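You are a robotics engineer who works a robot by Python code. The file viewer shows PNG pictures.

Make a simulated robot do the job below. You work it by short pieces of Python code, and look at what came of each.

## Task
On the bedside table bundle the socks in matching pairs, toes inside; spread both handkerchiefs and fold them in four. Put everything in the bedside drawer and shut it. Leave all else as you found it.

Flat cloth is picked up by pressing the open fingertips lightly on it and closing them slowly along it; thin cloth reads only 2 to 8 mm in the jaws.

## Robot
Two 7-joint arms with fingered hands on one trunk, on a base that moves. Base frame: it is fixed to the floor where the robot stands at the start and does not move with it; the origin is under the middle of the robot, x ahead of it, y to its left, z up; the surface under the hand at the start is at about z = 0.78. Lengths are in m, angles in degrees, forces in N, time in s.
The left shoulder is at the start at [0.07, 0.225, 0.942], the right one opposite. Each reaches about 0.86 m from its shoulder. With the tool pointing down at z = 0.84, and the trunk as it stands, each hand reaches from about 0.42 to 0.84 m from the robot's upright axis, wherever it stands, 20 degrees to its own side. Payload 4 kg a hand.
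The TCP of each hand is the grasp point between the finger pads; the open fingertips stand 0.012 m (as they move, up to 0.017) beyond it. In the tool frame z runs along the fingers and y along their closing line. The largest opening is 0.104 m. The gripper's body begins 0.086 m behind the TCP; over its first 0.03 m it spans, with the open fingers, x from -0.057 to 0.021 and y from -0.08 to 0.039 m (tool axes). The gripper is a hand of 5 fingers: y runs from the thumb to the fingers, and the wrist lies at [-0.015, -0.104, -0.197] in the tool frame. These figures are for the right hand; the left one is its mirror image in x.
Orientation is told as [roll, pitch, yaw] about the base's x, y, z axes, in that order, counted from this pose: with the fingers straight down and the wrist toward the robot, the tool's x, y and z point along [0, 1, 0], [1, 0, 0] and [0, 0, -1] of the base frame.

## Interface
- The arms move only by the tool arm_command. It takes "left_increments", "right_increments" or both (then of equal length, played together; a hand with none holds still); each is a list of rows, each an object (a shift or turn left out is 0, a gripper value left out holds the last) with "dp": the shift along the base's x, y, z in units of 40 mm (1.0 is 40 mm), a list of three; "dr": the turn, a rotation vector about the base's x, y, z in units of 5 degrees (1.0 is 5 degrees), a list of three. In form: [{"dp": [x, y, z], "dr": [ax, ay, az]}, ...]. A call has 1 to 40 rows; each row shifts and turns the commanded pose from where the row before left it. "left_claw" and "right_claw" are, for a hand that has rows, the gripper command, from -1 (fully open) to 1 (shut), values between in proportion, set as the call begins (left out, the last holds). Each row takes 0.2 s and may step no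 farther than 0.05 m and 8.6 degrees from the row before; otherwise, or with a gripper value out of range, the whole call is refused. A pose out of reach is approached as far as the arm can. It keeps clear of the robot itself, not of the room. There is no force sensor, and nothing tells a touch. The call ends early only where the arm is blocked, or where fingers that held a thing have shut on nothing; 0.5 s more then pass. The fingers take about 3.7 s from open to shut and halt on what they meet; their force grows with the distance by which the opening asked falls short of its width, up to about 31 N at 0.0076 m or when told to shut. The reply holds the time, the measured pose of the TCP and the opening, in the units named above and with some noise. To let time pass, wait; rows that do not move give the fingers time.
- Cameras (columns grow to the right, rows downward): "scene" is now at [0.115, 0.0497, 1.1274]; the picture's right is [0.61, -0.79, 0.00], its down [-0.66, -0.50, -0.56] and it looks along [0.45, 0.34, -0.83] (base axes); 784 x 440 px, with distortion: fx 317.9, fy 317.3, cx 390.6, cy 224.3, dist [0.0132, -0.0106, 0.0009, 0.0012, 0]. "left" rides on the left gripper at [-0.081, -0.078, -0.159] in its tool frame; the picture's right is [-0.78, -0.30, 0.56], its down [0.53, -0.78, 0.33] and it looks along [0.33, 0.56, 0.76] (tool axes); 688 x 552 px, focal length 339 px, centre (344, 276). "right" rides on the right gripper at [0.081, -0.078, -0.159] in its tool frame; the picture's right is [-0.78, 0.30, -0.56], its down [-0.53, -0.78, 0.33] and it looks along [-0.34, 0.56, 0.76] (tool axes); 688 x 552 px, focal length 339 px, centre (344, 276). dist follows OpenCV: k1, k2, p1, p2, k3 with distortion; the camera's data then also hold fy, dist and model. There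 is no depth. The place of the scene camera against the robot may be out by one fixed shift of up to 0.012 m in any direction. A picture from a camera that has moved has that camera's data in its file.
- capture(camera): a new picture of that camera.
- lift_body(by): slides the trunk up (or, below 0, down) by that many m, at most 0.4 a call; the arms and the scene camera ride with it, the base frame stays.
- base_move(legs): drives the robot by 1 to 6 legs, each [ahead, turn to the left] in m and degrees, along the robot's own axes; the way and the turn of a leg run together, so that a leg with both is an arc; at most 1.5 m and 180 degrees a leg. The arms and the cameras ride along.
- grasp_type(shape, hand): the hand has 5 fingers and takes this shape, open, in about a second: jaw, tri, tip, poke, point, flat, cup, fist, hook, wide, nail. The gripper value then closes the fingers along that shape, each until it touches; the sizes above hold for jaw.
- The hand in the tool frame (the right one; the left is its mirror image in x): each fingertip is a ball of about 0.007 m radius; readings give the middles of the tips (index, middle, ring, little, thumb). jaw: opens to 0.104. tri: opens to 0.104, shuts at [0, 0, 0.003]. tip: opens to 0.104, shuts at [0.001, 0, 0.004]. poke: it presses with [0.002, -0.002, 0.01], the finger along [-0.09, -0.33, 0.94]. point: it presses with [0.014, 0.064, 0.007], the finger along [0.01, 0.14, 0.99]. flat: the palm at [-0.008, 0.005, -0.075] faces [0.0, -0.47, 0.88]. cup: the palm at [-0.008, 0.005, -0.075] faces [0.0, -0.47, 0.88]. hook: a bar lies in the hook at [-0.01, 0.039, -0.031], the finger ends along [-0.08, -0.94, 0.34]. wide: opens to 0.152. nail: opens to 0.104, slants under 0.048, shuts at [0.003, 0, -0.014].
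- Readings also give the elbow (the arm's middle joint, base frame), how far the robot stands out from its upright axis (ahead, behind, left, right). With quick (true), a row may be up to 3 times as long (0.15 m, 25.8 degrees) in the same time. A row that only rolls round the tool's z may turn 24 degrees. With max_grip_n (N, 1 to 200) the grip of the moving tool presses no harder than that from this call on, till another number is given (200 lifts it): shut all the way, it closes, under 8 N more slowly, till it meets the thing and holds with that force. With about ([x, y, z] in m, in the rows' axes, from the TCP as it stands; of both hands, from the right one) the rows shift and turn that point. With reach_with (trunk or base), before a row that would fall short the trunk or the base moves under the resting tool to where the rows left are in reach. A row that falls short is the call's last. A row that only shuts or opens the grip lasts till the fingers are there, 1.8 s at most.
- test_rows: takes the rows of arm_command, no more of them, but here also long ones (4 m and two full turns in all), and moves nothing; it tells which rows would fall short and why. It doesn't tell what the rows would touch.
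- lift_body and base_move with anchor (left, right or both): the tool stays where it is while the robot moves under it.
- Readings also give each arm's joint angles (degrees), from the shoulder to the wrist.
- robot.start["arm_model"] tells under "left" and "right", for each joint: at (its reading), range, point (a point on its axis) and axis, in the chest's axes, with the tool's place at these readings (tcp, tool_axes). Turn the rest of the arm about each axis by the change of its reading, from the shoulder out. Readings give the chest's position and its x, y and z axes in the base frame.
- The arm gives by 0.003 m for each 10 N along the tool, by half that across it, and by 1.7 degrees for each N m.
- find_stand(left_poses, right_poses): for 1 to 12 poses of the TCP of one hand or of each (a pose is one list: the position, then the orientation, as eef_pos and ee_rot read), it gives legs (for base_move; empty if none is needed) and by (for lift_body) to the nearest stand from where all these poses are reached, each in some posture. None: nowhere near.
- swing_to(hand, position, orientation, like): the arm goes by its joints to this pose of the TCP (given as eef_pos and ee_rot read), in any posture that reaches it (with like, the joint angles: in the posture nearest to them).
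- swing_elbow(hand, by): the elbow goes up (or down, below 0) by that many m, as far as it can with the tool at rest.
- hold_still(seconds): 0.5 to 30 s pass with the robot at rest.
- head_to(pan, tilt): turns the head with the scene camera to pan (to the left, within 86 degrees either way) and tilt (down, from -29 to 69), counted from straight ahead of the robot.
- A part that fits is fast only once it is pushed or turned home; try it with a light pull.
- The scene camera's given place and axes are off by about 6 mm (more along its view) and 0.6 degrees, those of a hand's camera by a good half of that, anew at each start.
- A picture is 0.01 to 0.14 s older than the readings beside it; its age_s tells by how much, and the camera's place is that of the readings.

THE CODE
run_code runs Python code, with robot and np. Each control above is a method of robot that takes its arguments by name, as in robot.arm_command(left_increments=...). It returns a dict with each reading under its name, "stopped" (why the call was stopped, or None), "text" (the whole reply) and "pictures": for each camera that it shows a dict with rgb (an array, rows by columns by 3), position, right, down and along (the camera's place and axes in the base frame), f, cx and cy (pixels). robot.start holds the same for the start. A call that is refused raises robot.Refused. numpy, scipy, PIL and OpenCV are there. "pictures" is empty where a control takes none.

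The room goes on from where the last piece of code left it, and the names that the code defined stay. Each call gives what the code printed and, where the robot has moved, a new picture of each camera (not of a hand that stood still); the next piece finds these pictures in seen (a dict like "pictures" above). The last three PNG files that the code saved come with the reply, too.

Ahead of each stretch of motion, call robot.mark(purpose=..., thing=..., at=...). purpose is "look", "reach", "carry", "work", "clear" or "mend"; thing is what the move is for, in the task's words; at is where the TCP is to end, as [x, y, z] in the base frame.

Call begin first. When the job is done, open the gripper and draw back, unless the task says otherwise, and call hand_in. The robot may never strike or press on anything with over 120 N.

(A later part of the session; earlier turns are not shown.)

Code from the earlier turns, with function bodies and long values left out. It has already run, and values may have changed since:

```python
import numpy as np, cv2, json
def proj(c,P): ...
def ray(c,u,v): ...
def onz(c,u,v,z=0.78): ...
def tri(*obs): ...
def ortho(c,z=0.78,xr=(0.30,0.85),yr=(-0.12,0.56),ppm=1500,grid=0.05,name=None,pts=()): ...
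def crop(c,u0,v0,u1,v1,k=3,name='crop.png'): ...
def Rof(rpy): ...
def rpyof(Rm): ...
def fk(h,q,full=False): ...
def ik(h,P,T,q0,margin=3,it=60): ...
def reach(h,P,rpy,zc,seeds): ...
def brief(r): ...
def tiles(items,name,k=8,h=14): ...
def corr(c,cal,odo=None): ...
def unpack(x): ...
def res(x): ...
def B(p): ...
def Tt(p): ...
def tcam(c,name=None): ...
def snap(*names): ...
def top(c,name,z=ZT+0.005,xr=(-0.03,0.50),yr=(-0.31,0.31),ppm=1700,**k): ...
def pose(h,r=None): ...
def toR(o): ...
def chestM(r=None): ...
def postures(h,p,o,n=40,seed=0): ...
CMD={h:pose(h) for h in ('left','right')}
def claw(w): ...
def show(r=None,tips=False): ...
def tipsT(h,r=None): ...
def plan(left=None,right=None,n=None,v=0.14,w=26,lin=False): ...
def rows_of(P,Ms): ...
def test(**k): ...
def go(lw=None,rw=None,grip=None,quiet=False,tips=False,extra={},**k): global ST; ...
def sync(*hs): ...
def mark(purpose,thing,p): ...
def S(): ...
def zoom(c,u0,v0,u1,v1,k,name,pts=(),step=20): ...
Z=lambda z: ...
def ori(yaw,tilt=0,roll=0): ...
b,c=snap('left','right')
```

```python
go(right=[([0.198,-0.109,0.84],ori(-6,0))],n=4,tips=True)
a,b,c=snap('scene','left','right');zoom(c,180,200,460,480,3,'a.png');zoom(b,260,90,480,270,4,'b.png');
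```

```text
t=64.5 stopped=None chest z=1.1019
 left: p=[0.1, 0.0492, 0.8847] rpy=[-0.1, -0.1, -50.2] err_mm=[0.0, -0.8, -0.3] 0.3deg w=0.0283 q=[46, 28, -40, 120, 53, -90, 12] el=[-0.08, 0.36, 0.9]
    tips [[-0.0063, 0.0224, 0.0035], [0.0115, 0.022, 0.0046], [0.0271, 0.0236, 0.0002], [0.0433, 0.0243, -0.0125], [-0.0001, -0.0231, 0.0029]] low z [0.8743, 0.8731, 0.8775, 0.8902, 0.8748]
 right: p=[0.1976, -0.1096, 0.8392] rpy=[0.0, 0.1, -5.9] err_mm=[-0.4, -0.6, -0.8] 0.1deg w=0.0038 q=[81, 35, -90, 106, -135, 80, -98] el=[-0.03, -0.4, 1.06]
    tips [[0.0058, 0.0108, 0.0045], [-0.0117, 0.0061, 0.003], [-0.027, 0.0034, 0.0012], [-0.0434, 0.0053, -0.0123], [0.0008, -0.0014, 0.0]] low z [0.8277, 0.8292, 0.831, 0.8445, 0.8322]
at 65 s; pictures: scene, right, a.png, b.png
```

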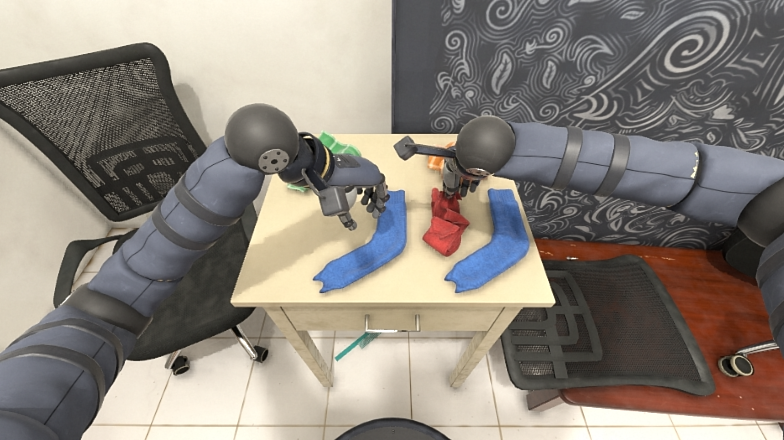

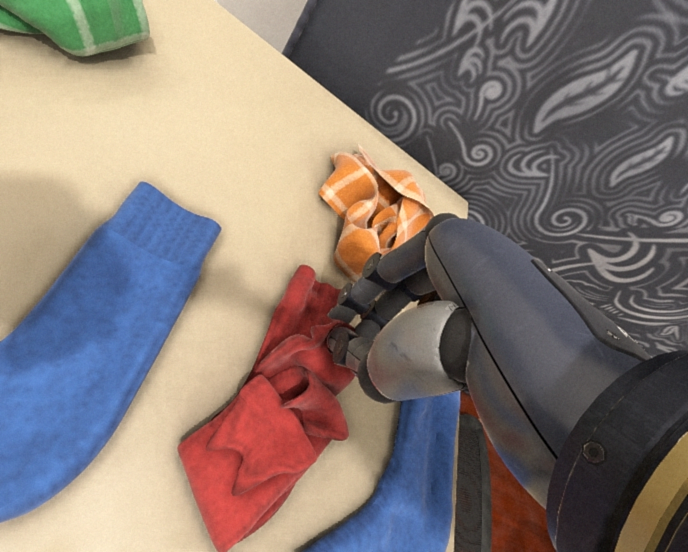

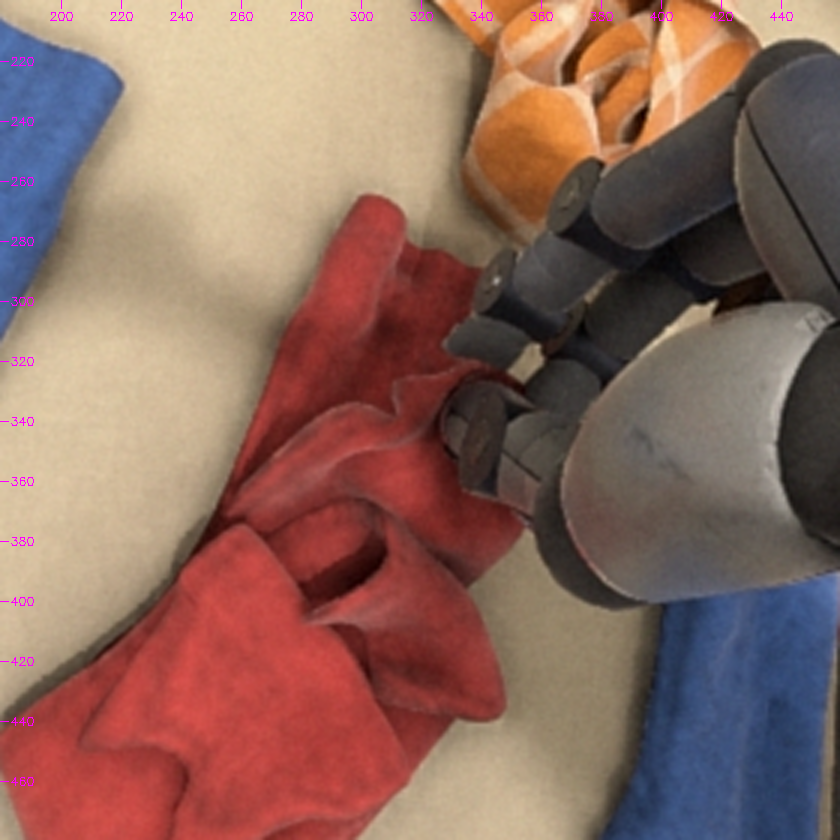

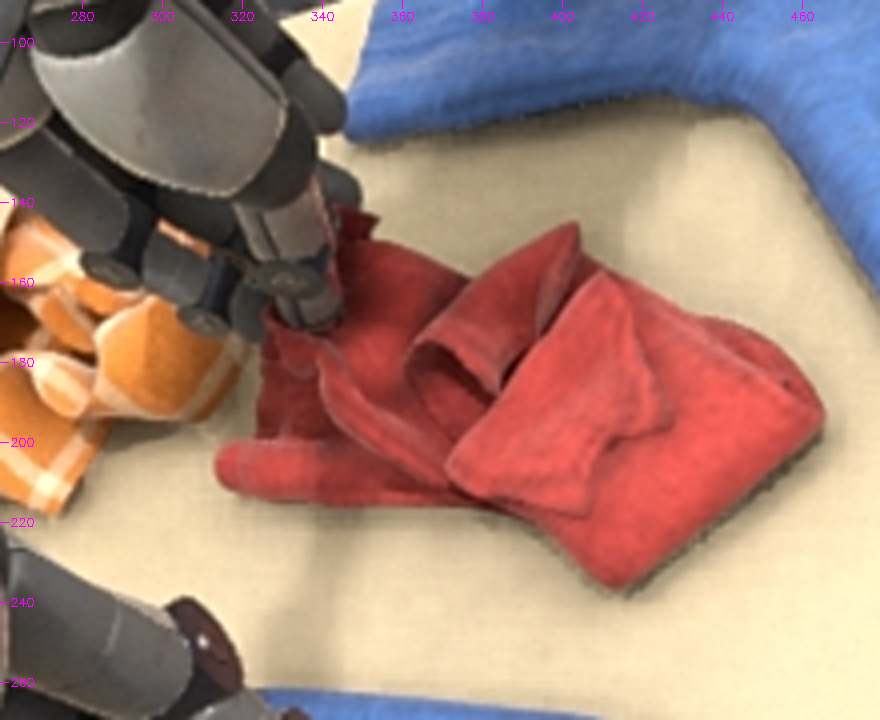

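```python
go(right=[([0.16,-0.102,0.85],ori(-14,2)),([0.127,-0.091,0.836],ori(-24,4)),([0.114,-0.086,0.817],ori(-28,5))],n=[3,3,3],tips=True)
a,b,c=snap('scene','left','right');zoom(c,180,200,460,480,3,'a.png');zoom(b,280,90,500,270,4,'b.png');
```

```text
t=66.8 stopped=None chest z=1.1006
 left: p=[0.1001, 0.0495, 0.8846] rpy=[-0.1, -0.1, -50.2] err_mm=[0.1, -0.5, -0.4] 0.3deg w=0.0283 q=[46, 28, -40, 120, 53, -91, 12] el=[-0.08, 0.36, 0.9]
    tips [[-0.0063, 0.0224, 0.0035], [0.0115, 0.022, 0.0046], [0.0271, 0.0236, 0.0002], [0.0433, 0.0243, -0.0125], [-0.0001, -0.0231, 0.0029]] low z [0.8742, 0.873, 0.8774, 0.8901, 0.8747]
 right: p=[0.1136, -0.0869, 0.8157] rpy=[0.0, -5.0, -27.9] err_mm=[-0.4, -0.9, -1.3] 0.1deg w=0.0038 q=[82, 25, -100, 117, -139, 103, -60] el=[-0.0, -0.35, 1.06]
    tips [[0.0058, 0.0108, 0.0045], [-0.0117, 0.0061, 0.003], [-0.027, 0.0034, 0.0012], [-0.0434, 0.0053, -0.0123], [0.0008, -0.0014, 0.0]] low z [0.8052, 0.8062, 0.8078, 0.8214, 0.8086]
at 67 s; pictures: scene, right, a.png, b.png
```

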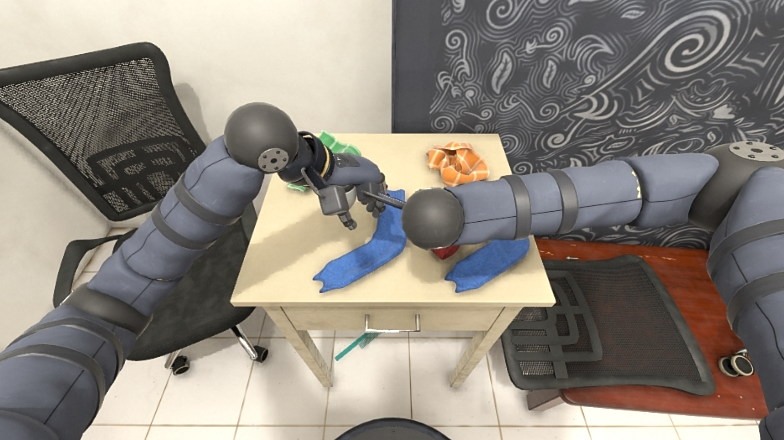

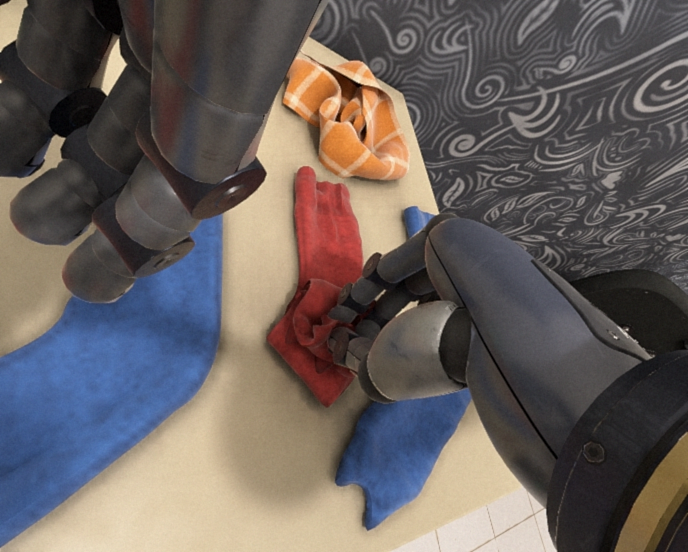

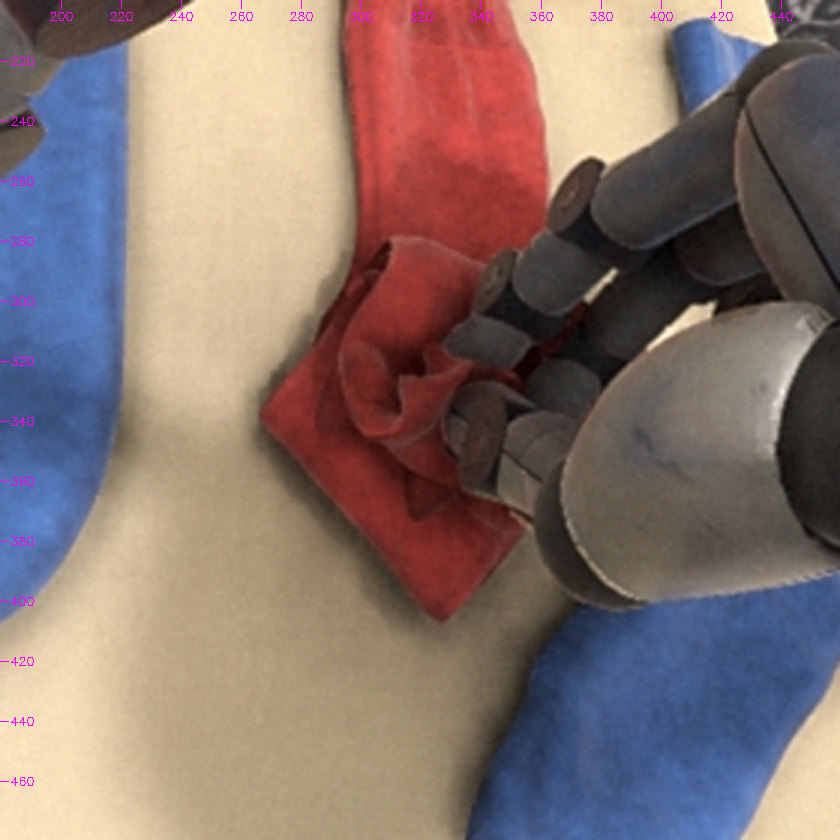

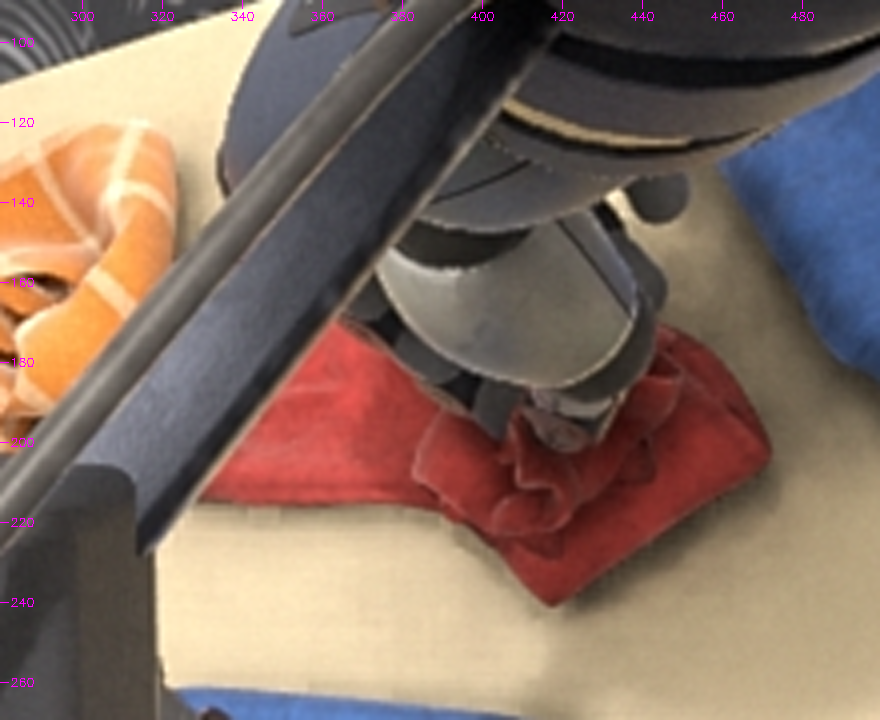

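```python
def spheres(h,p,M):
    m=1 if h=='right' else -1
    pts=[([0,0,-0.005],0.02),([-0.015,0.03,-0.04],0.04),([0,-0.035,-0.05],0.025),([-0.017,0.02,-0.09],0.048),([-0.015,-0.03,-0.115],0.048),([-0.015,-0.07,-0.155],0.045),([-0.015,-0.104,-0.197],0.052),([0.085,-0.085,-0.168],0.03),([0.04,-0.085,-0.168],0.02)]
    return np.array([p+M@(np.array(q)*[m,1,1]) for q,r in pts]),np.array([r for q,r in pts])
def gap(pl):
    n=len(next(iter(pl.values()))[0]); g=[]
    for i in range(n):
        A=[spheres(h,*((pl[h][0][i],pl[h][1][i]) if h in pl else CMD[h])) for h in ('left','right')]
        g.append((np.linalg.norm(A[0][0][:,None]-A[1][0][None],axis=2)-A[0][1][:,None]-A[1][1][None]).min())
    return np.round(g,3)
print(gap(plan(right=[(None,None)],n=1)))
mark('clear','upper red cuff laid over the toes',[0.2315,-0.111,0.81])
go(right=[([0.111,-0.084,0.811],None),([0.108,-0.082,0.812],None)],left=[([0.10,0.08,0.885],None),([0.10,0.12,0.885],None)],n=[2,4],rw=0.024,grip=200)
mark('reach','lower red cuff',[0.2315,-0.111,0.793])
go(right=[([0.112,-0.084,0.845],ori(-22,4)),([0.21,-0.108,0.85],ori(-3,1)),([0.232,-0.112,0.822],ori(0,1))],n=[3,5,3],tips=True)
a,b,c=snap('scene','left','right');zoom(c,130,220,460,552,3,'a.png');zoom(b,280,90,500,270,4,'b.png');
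```

```text
[-0.02 -0.02]
t=68.5 stopped=None chest z=1.1036
 left: p=[0.1002, 0.1198, 0.8853] rpy=[-0.0, -0.2, -50.2] err_mm=[0.2, -0.2, 0.3] 0.3deg w=0.0283 q=[41, 38, -33, 122, 61, -88, 5] el=[-0.11, 0.42, 0.91]
 right: p=[0.1077, -0.0829, 0.8112] rpy=[0.0, -4.9, -27.9] err_mm=[-0.3, -0.9, -0.8] 0.1deg w=0.0248 q=[87, 23, -107, 117, -136, 100, -55] el=[0.01, -0.34, 1.08]
t=71.6 stopped=None chest z=1.1036
 left: p=[0.1002, 0.1197, 0.8852] rpy=[-0.1, -0.1, -50.2] err_mm=[0.2, -0.3, 0.2] 0.3deg w=0.0283 q=[41, 38, -33, 122, 61, -88, 5] el=[-0.11, 0.42, 0.91]
    tips [[-0.0063, 0.0224, 0.0035], [0.0115, 0.022, 0.0046], [0.0271, 0.0236, 0.0002], [0.0433, 0.0243, -0.0125], [-0.0001, -0.0231, 0.0029]] low z [0.8748, 0.8736, 0.878, 0.8907, 0.8753]
 right: p=[0.2316, -0.1127, 0.8216] rpy=[-0.1, -0.9, -0.0] err_mm=[-0.4, -0.7, -0.4] 0.1deg w=0.0248 q=[90, 33, -106, 98, -131, 63, -100] el=[-0.02, -0.39, 1.1]
    tips [[0.0061, 0.0192, 0.0035], [-0.0105, 0.0188, 0.0036], [-0.0278, 0.02, -0.0001], [-0.0429, 0.0213, -0.0114], [0.0006, -0.0194, 0.003]] low z [0.8114, 0.8113, 0.8151, 0.8264, 0.8113]
at 72 s; pictures: scene, right, left, a.png, b.png
```

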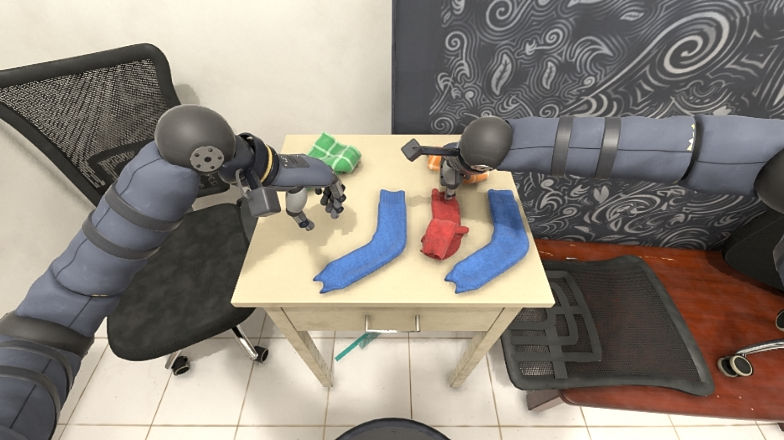

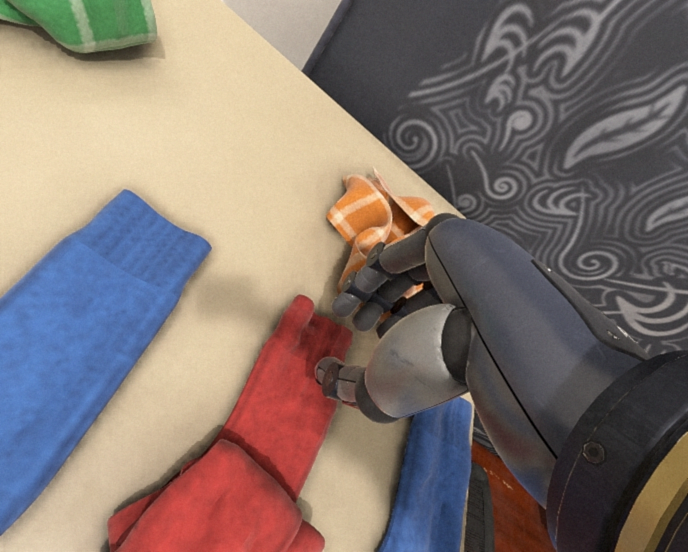

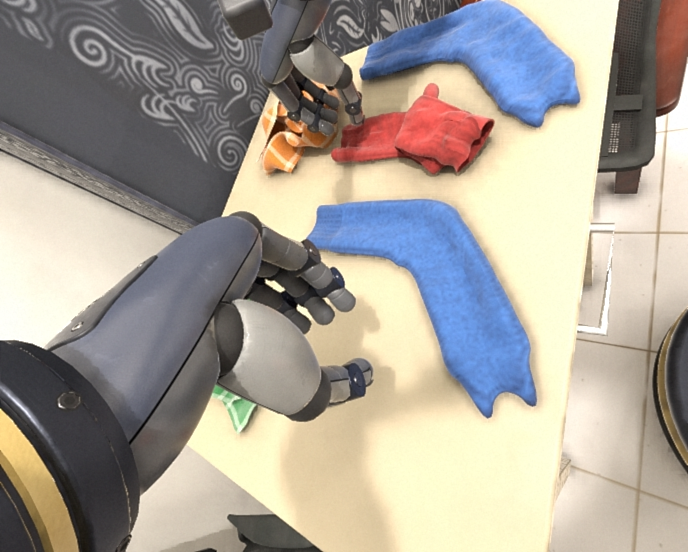

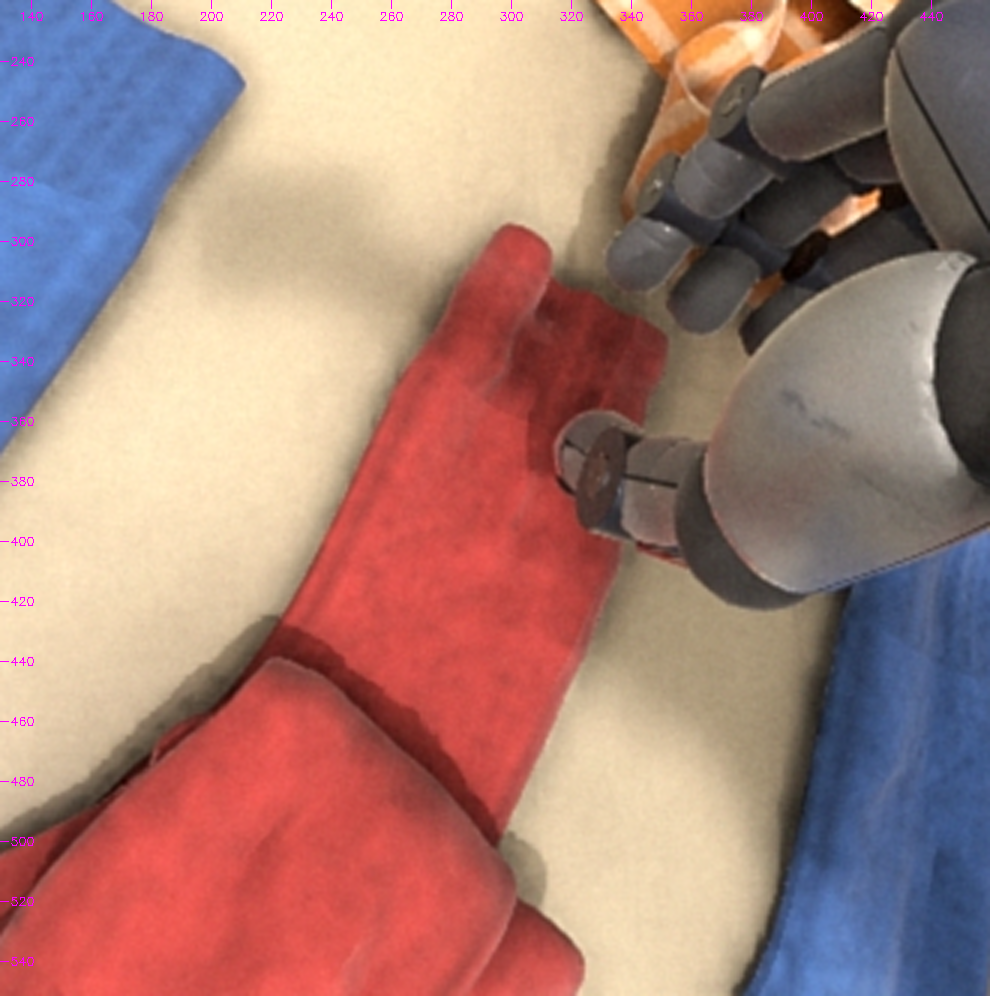

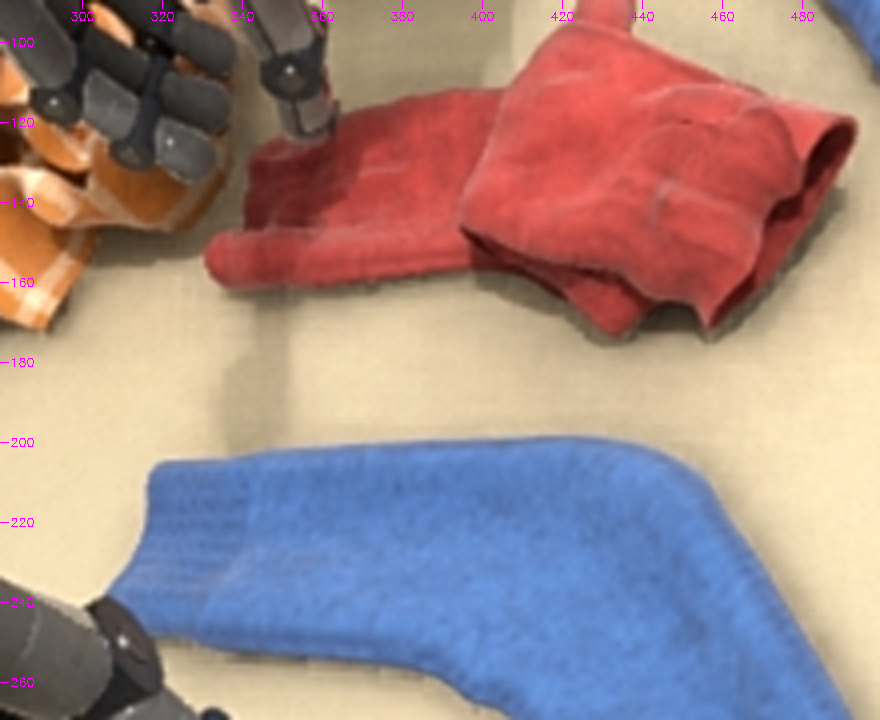

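```python
top(a,'a.png',z=0.80,xr=(0.04,0.28),yr=(-0.2,-0.01),ppm=4000,grid=0.02);top(b,'b.png',z=0.80,xr=(0.04,0.28),yr=(-0.2,-0.01),ppm=4000,grid=0.02);top(c,'c.png',z=0.784,xr=(0.10,0.30),yr=(-0.2,-0.01),ppm=4000,grid=0.02);
print(tri((a,468,229),(b,432,85)),tri((c,222,439),(b,395,147)))
```

```text
(array([ 0.1389235 , -0.14680552,  0.80300977]), [0.0001, 0.0001]) (array([ 0.1646885 , -0.07965198,  0.80089893]), [0.001, 0.001])
at 72 s; pictures: a.png, b.png, c.png
```

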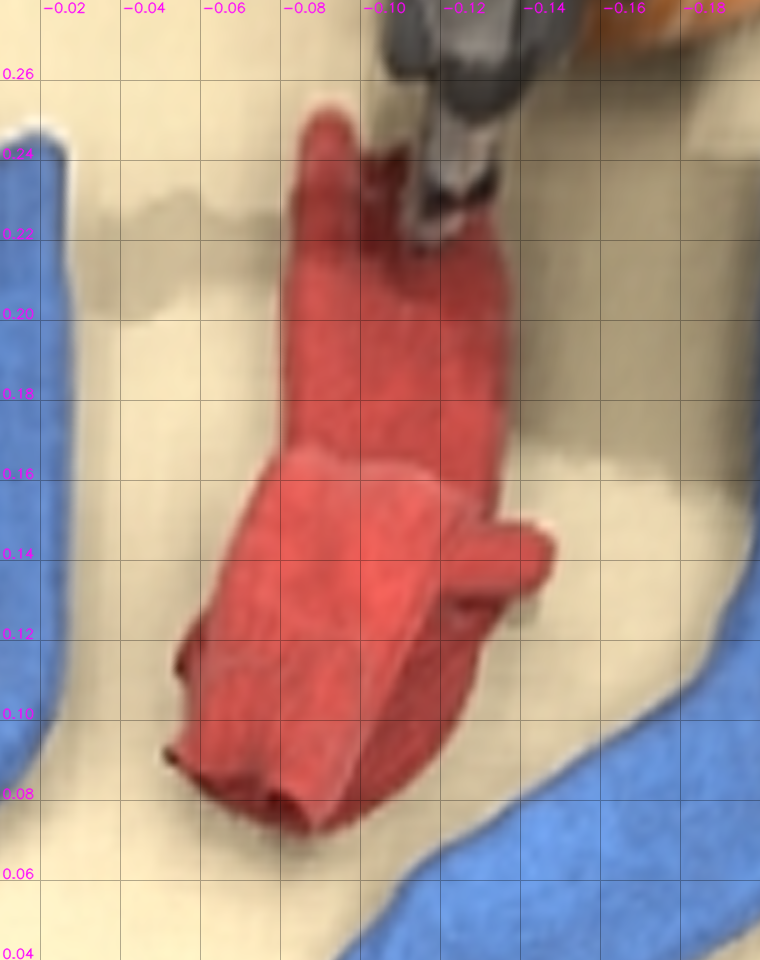

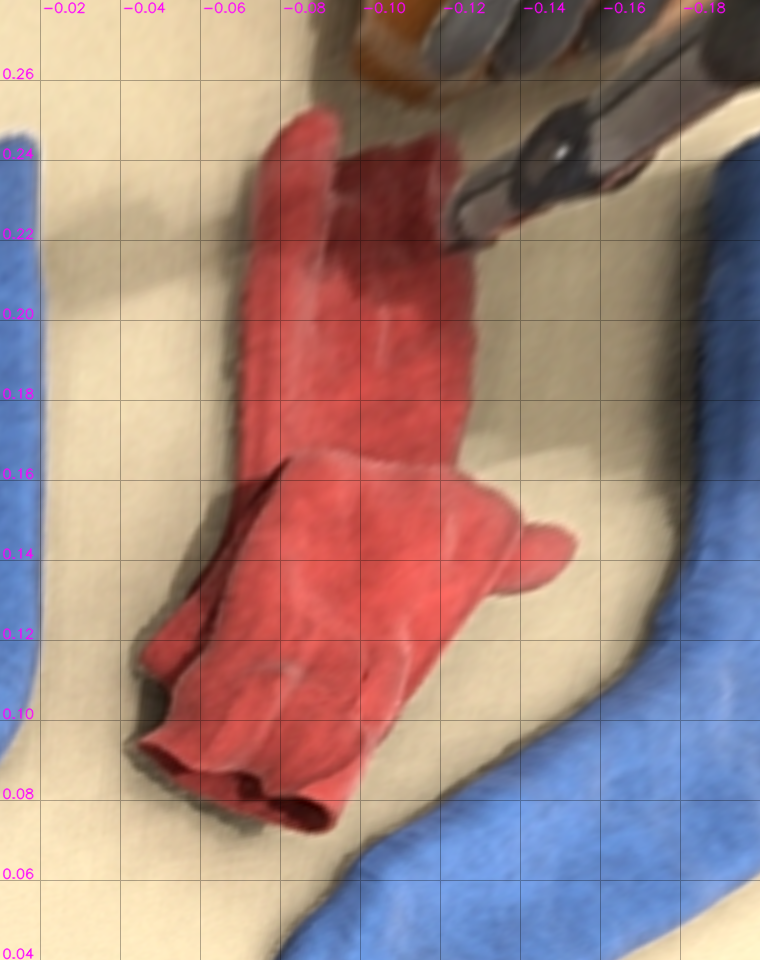

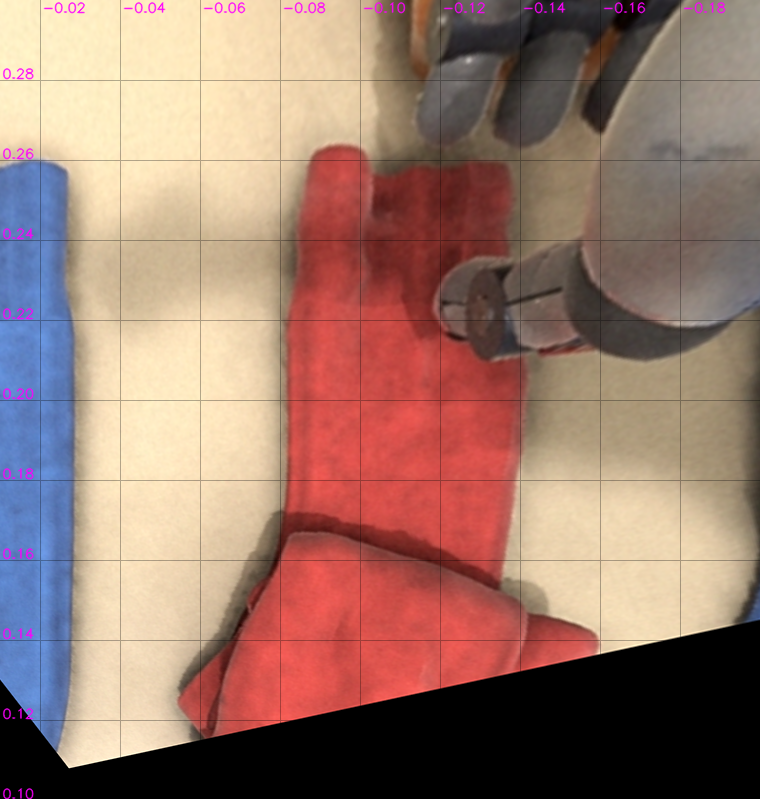

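```python
go(right=[([0.2295,-0.109,0.7915],ori(0,0.5))],n=5,tips=True)
mark('work','wrap the lower red cuff over the bundle',[0.115,-0.107,0.825])
go(right=[([0.224,-0.109,0.7922],None),(None,None)],n=[5,2],lin=True,rw=0,grip=20,tips=True)
c=snap('right');zoom(c,220,220,460,480,3,'a.png');
```

```text
t=73.1 stopped=None chest z=1.1037
 left: p=[0.0997, 0.1196, 0.8855] rpy=[-0.0, -0.2, -50.2] err_mm=[-0.3, -0.4, 0.5] 0.3deg w=0.0283 q=[41, 38, -33, 122, 61, -88, 5] el=[-0.11, 0.42, 0.91]
    tips [[-0.0063, 0.0224, 0.0035], [0.0115, 0.022, 0.0046], [0.0271, 0.0236, 0.0002], [0.0433, 0.0243, -0.0125], [-0.0001, -0.0231, 0.0029]] low z [0.8751, 0.874, 0.8784, 0.8911, 0.8755]
 right: p=[0.2293, -0.109, 0.7938] rpy=[-0.1, -0.5, -0.0] err_mm=[-0.2, -0.0, 2.3] 0.1deg w=0.0252 q=[87, 32, -107, 97, -134, 62, -98] el=[-0.02, -0.38, 1.08]
    tips [[0.0061, 0.0192, 0.0035], [-0.0105, 0.0188, 0.0036], [-0.0278, 0.02, -0.0001], [-0.0429, 0.0213, -0.0114], [0.0006, -0.0194, 0.003]] low z [0.7835, 0.7834, 0.7871, 0.7985, 0.7836]
t=75.0 stopped=None chest z=1.1036
 left: p=[0.0997, 0.1197, 0.8855] rpy=[-0.0, -0.2, -50.2] err_mm=[-0.3, -0.3, 0.5] 0.3deg w=0.0283 q=[41, 38, -33, 122, 61, -88, 5] el=[-0.11, 0.42, 0.91]
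    tips [[-0.0063, 0.0224, 0.0035], [0.0115, 0.022, 0.0046], [0.0271, 0.0236, 0.0002], [0.0433, 0.0243, -0.0125], [-0.0001, -0.0231, 0.0029]] low z [0.8751, 0.874, 0.8784, 0.8911, 0.8755]
 right: p=[0.2238, -0.1089, 0.7946] rpy=[0.1, -0.7, 0.1] err_mm=[-0.2, 0.1, 2.4] 0.2deg w=0.0 q=[87, 32, -107, 98, -134, 62, -97] el=[-0.02, -0.39, 1.08]
    tips [[0.0088, 0.0017, 0.004], [-0.0129, 0.0017, 0.0045], [-0.0286, 0.0007, -0.0004], [-0.0432, 0.001, -0.0119], [0.0, -0.0015, 0.0033]] low z [0.7836, 0.7831, 0.788, 0.7994, 0.7843]
at 75 s; pictures: scene, right, a.png
```

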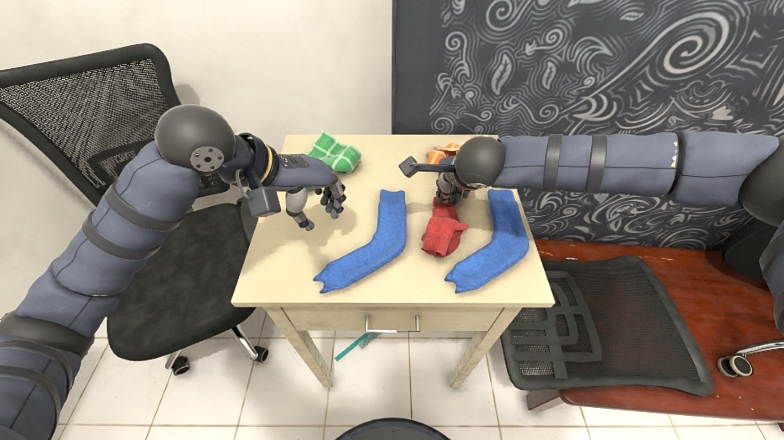

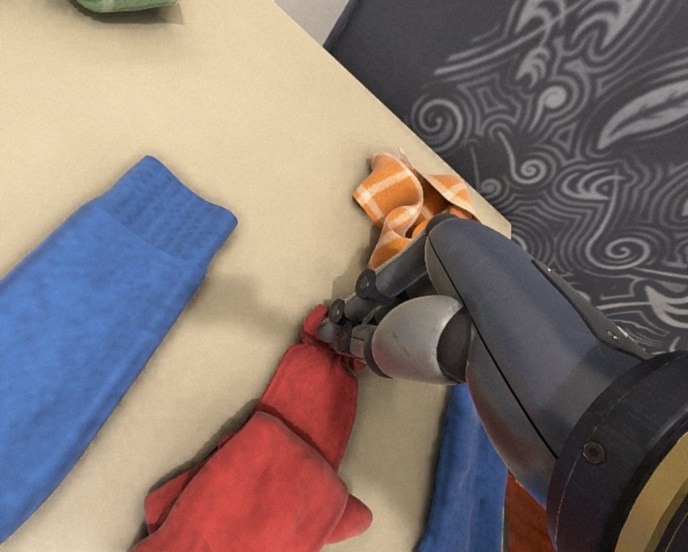

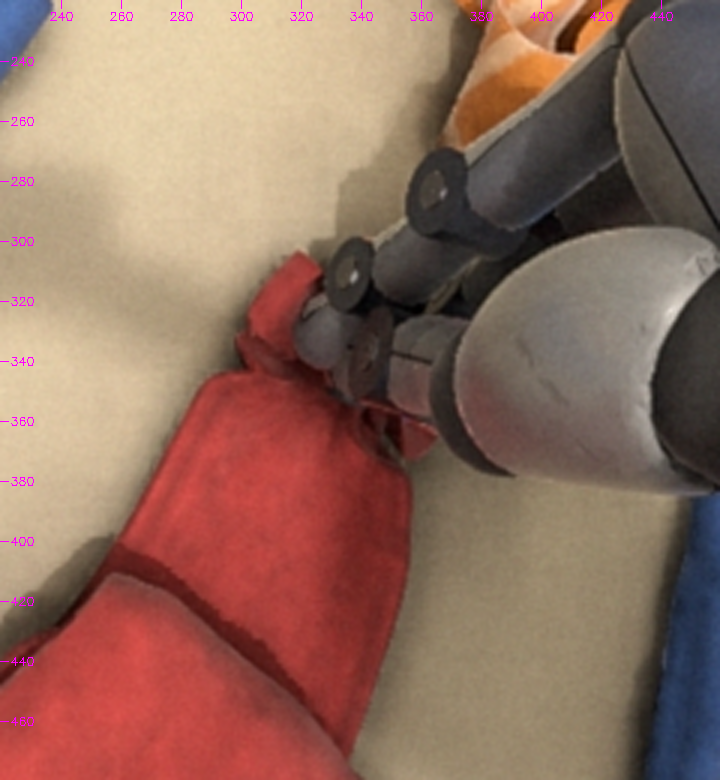

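```python
go(right=[([0.218,-0.109,0.818],None),([0.19,-0.109,0.843],ori(0,1))],n=[3,3],tips=True)
a,b,c=snap('scene','left','right');zoom(c,180,200,460,480,3,'a.png');zoom(b,280,50,500,230,4,'b.png');
```

```text
t=76.8 stopped=None chest z=1.1036
 left: p=[0.1002, 0.1197, 0.8853] rpy=[-0.1, -0.1, -50.2] err_mm=[0.2, -0.3, 0.3] 0.3deg w=0.0283 q=[41, 38, -33, 122, 61, -88, 5] el=[-0.11, 0.42, 0.91]
    tips [[-0.0063, 0.0224, 0.0035], [0.0115, 0.022, 0.0046], [0.0271, 0.0236, 0.0002], [0.0433, 0.0243, -0.0125], [-0.0001, -0.0231, 0.0029]] low z [0.8749, 0.8737, 0.8781, 0.8908, 0.8754]
 right: p=[0.1895, -0.1093, 0.8429] rpy=[0.0, -1.2, -0.0] err_mm=[-0.5, -0.3, -0.1] 0.2deg w=0.0 q=[92, 36, -105, 109, -132, 69, -95] el=[-0.03, -0.41, 1.11]
    tips [[0.0083, 0.0009, 0.0037], [-0.0129, 0.0017, 0.0045], [-0.0286, 0.0007, -0.0004], [-0.0432, 0.001, -0.0119], [-0.0007, 0.0009, 0.0033]] low z [0.8322, 0.8314, 0.8363, 0.8478, 0.8326]
at 77 s; pictures: scene, right, a.png, b.png
```

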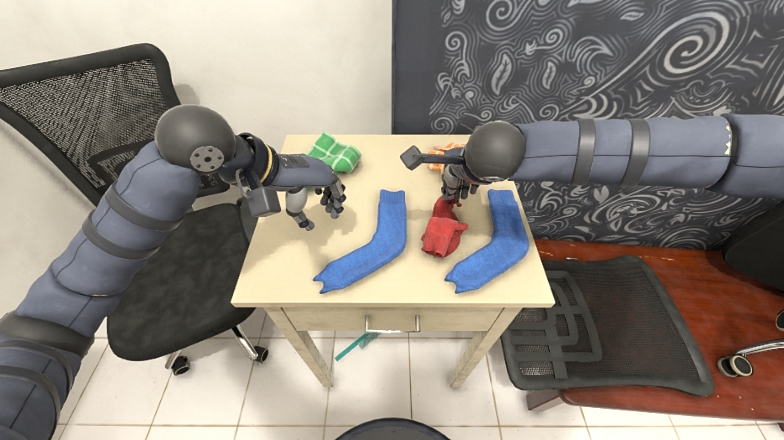

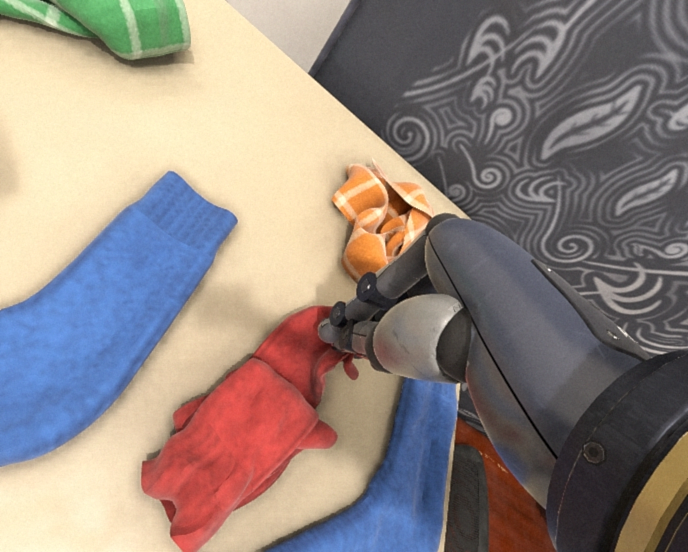

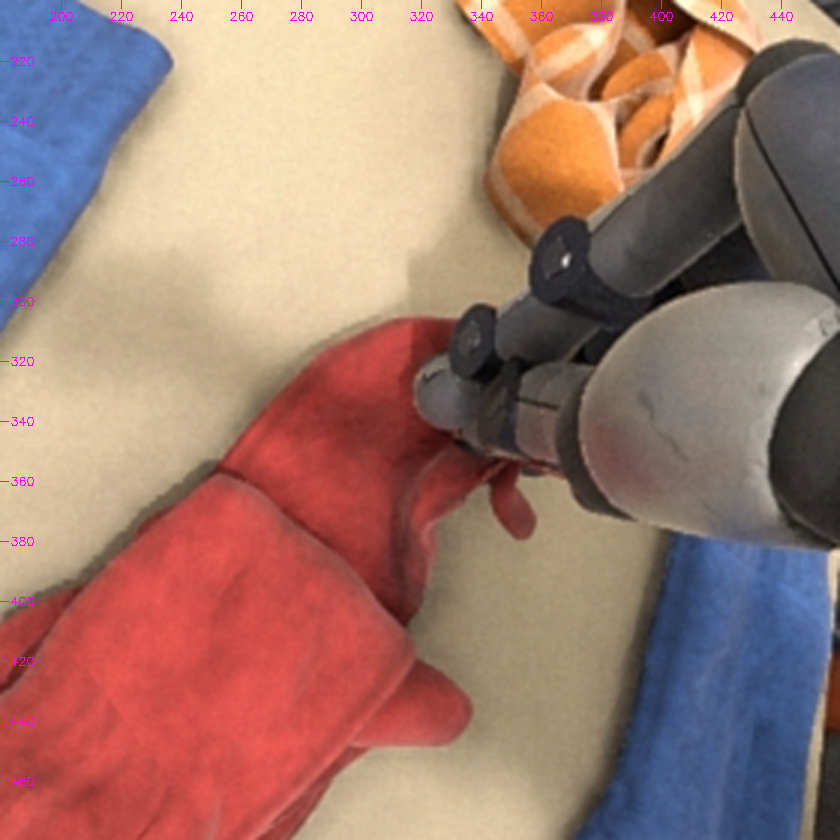

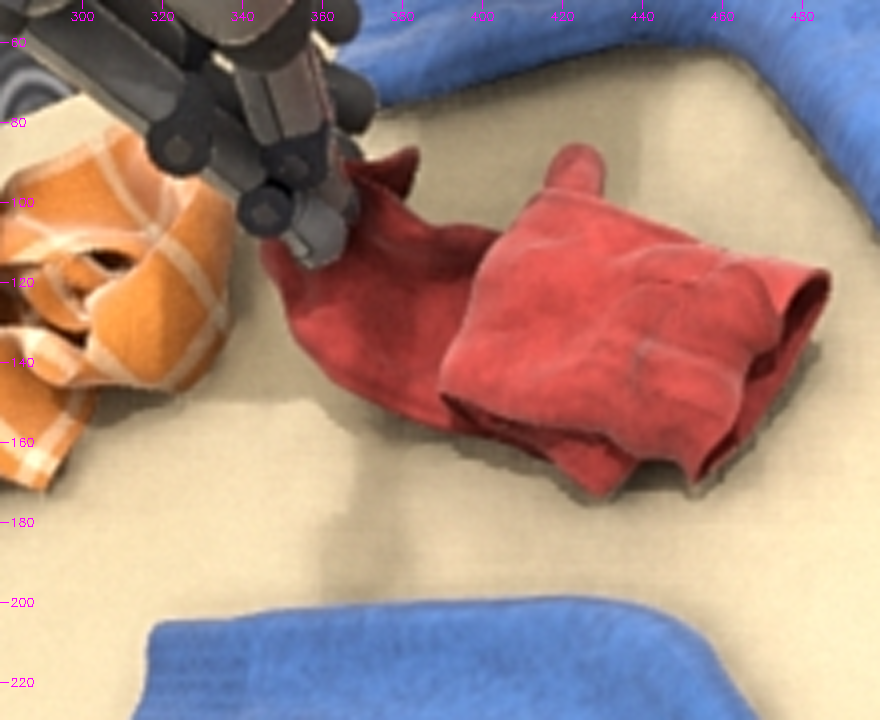

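```python
go(right=[([0.155,-0.111,0.853],ori(-3,1)),([0.122,-0.113,0.84],ori(-6,1)),([0.107,-0.113,0.82],ori(-8,1))],n=[3,3,3],tips=True)
a,b,c=snap('scene','left','right');zoom(c,180,200,460,480,3,'a.png');zoom(b,320,50,540,230,4,'b.png');
```

```text
t=79.2 stopped=None chest z=1.1014
 left: p=[0.1002, 0.1196, 0.8852] rpy=[-0.1, -0.1, -50.2] err_mm=[0.2, -0.4, 0.2] 0.3deg w=0.0283 q=[41, 38, -32, 122, 61, -88, 5] el=[-0.11, 0.42, 0.91]
    tips [[-0.0063, 0.0224, 0.0035], [0.0115, 0.022, 0.0046], [0.0271, 0.0236, 0.0002], [0.0433, 0.0243, -0.0125], [-0.0001, -0.0231, 0.0029]] low z [0.8748, 0.8736, 0.878, 0.8907, 0.8753]
 right: p=[0.1062, -0.1133, 0.8198] rpy=[0.3, -1.1, -8.0] err_mm=[-0.8, -0.3, -0.2] 0.3deg w=0.0 q=[90, 37, -108, 124, -138, 82, -76] el=[-0.03, -0.41, 1.1]
    tips [[0.0083, 0.0009, 0.0037], [-0.0129, 0.0017, 0.0045], [-0.0286, 0.0007, -0.0004], [-0.0432, 0.001, -0.0119], [-0.0015, 0.0026, 0.0018]] low z [0.8092, 0.8083, 0.8131, 0.8245, 0.811]
at 79 s; pictures: scene, right, a.png, b.png
```

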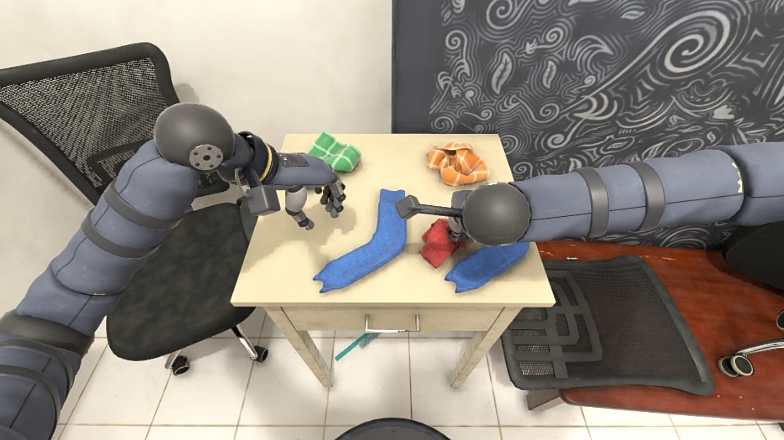

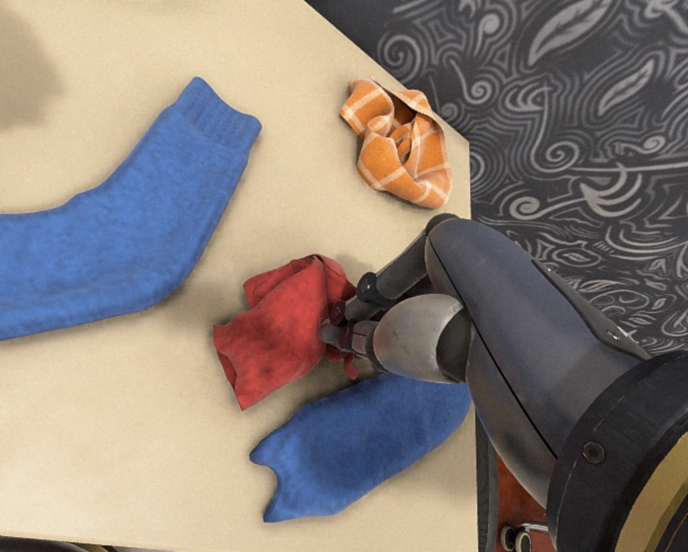

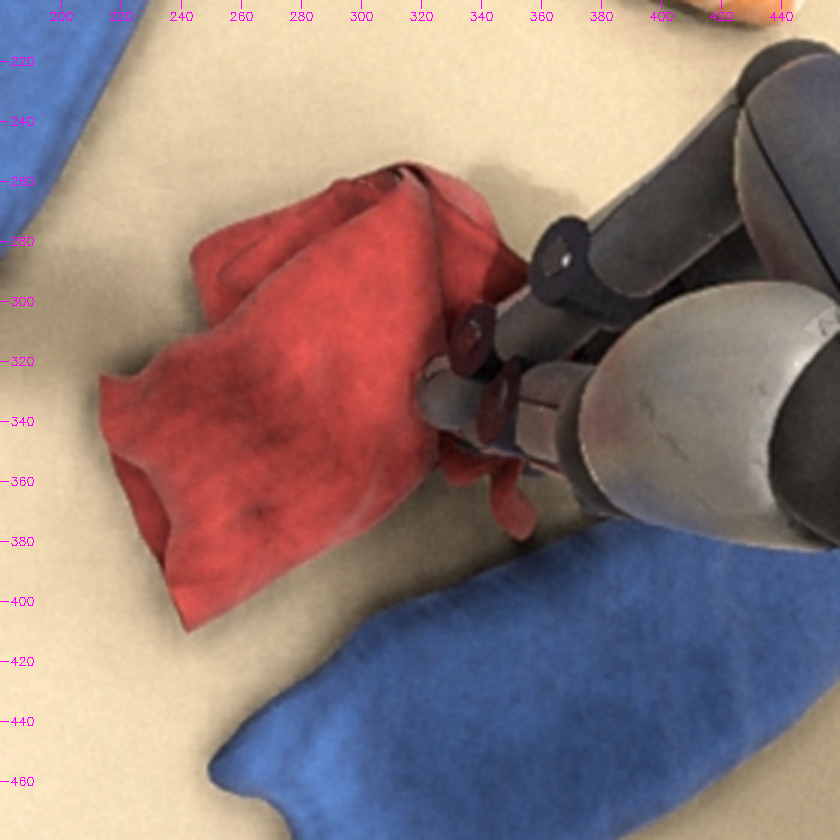

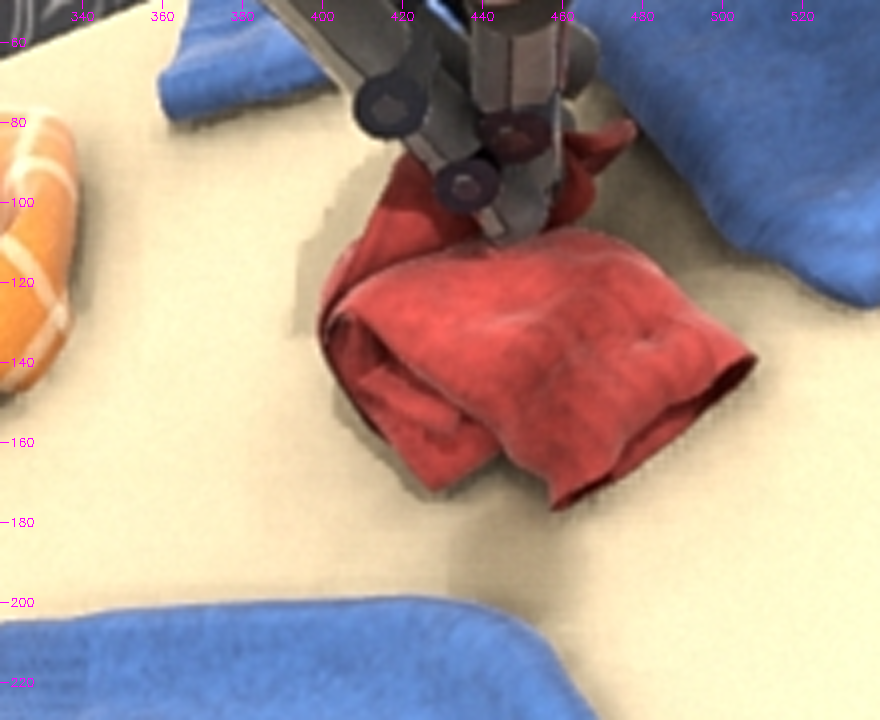

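```python
go(right=[([0.117,-0.106,0.841],ori(-12,1)),([0.112,-0.084,0.84],ori(-22,1)),([0.107,-0.076,0.826],ori(-26,1))],n=[3,3,3],tips=False)
a,b,c=snap('scene','left','right');zoom(c,180,200,460,480,3,'a.png');zoom(b,320,50,540,230,4,'b.png');
```

```text
t=84.3 stopped=None chest z=1.1014
 left: p=[0.1002, 0.1198, 0.8853] rpy=[-0.1, -0.2, -50.2] err_mm=[0.2, -0.2, 0.3] 0.3deg w=0.0283 q=[41, 38, -32, 122, 61, -88, 5] el=[-0.11, 0.42, 0.91]
 right: p=[0.1062, -0.0766, 0.8255] rpy=[-0.1, -1.0, -26.0] err_mm=[-0.8, -0.6, -0.5] 0.1deg w=0.0 q=[88, 24, -104, 117, -131, 98, -59] el=[0.0, -0.35, 1.09]
at 84 s; pictures: scene, right, a.png, b.png
```

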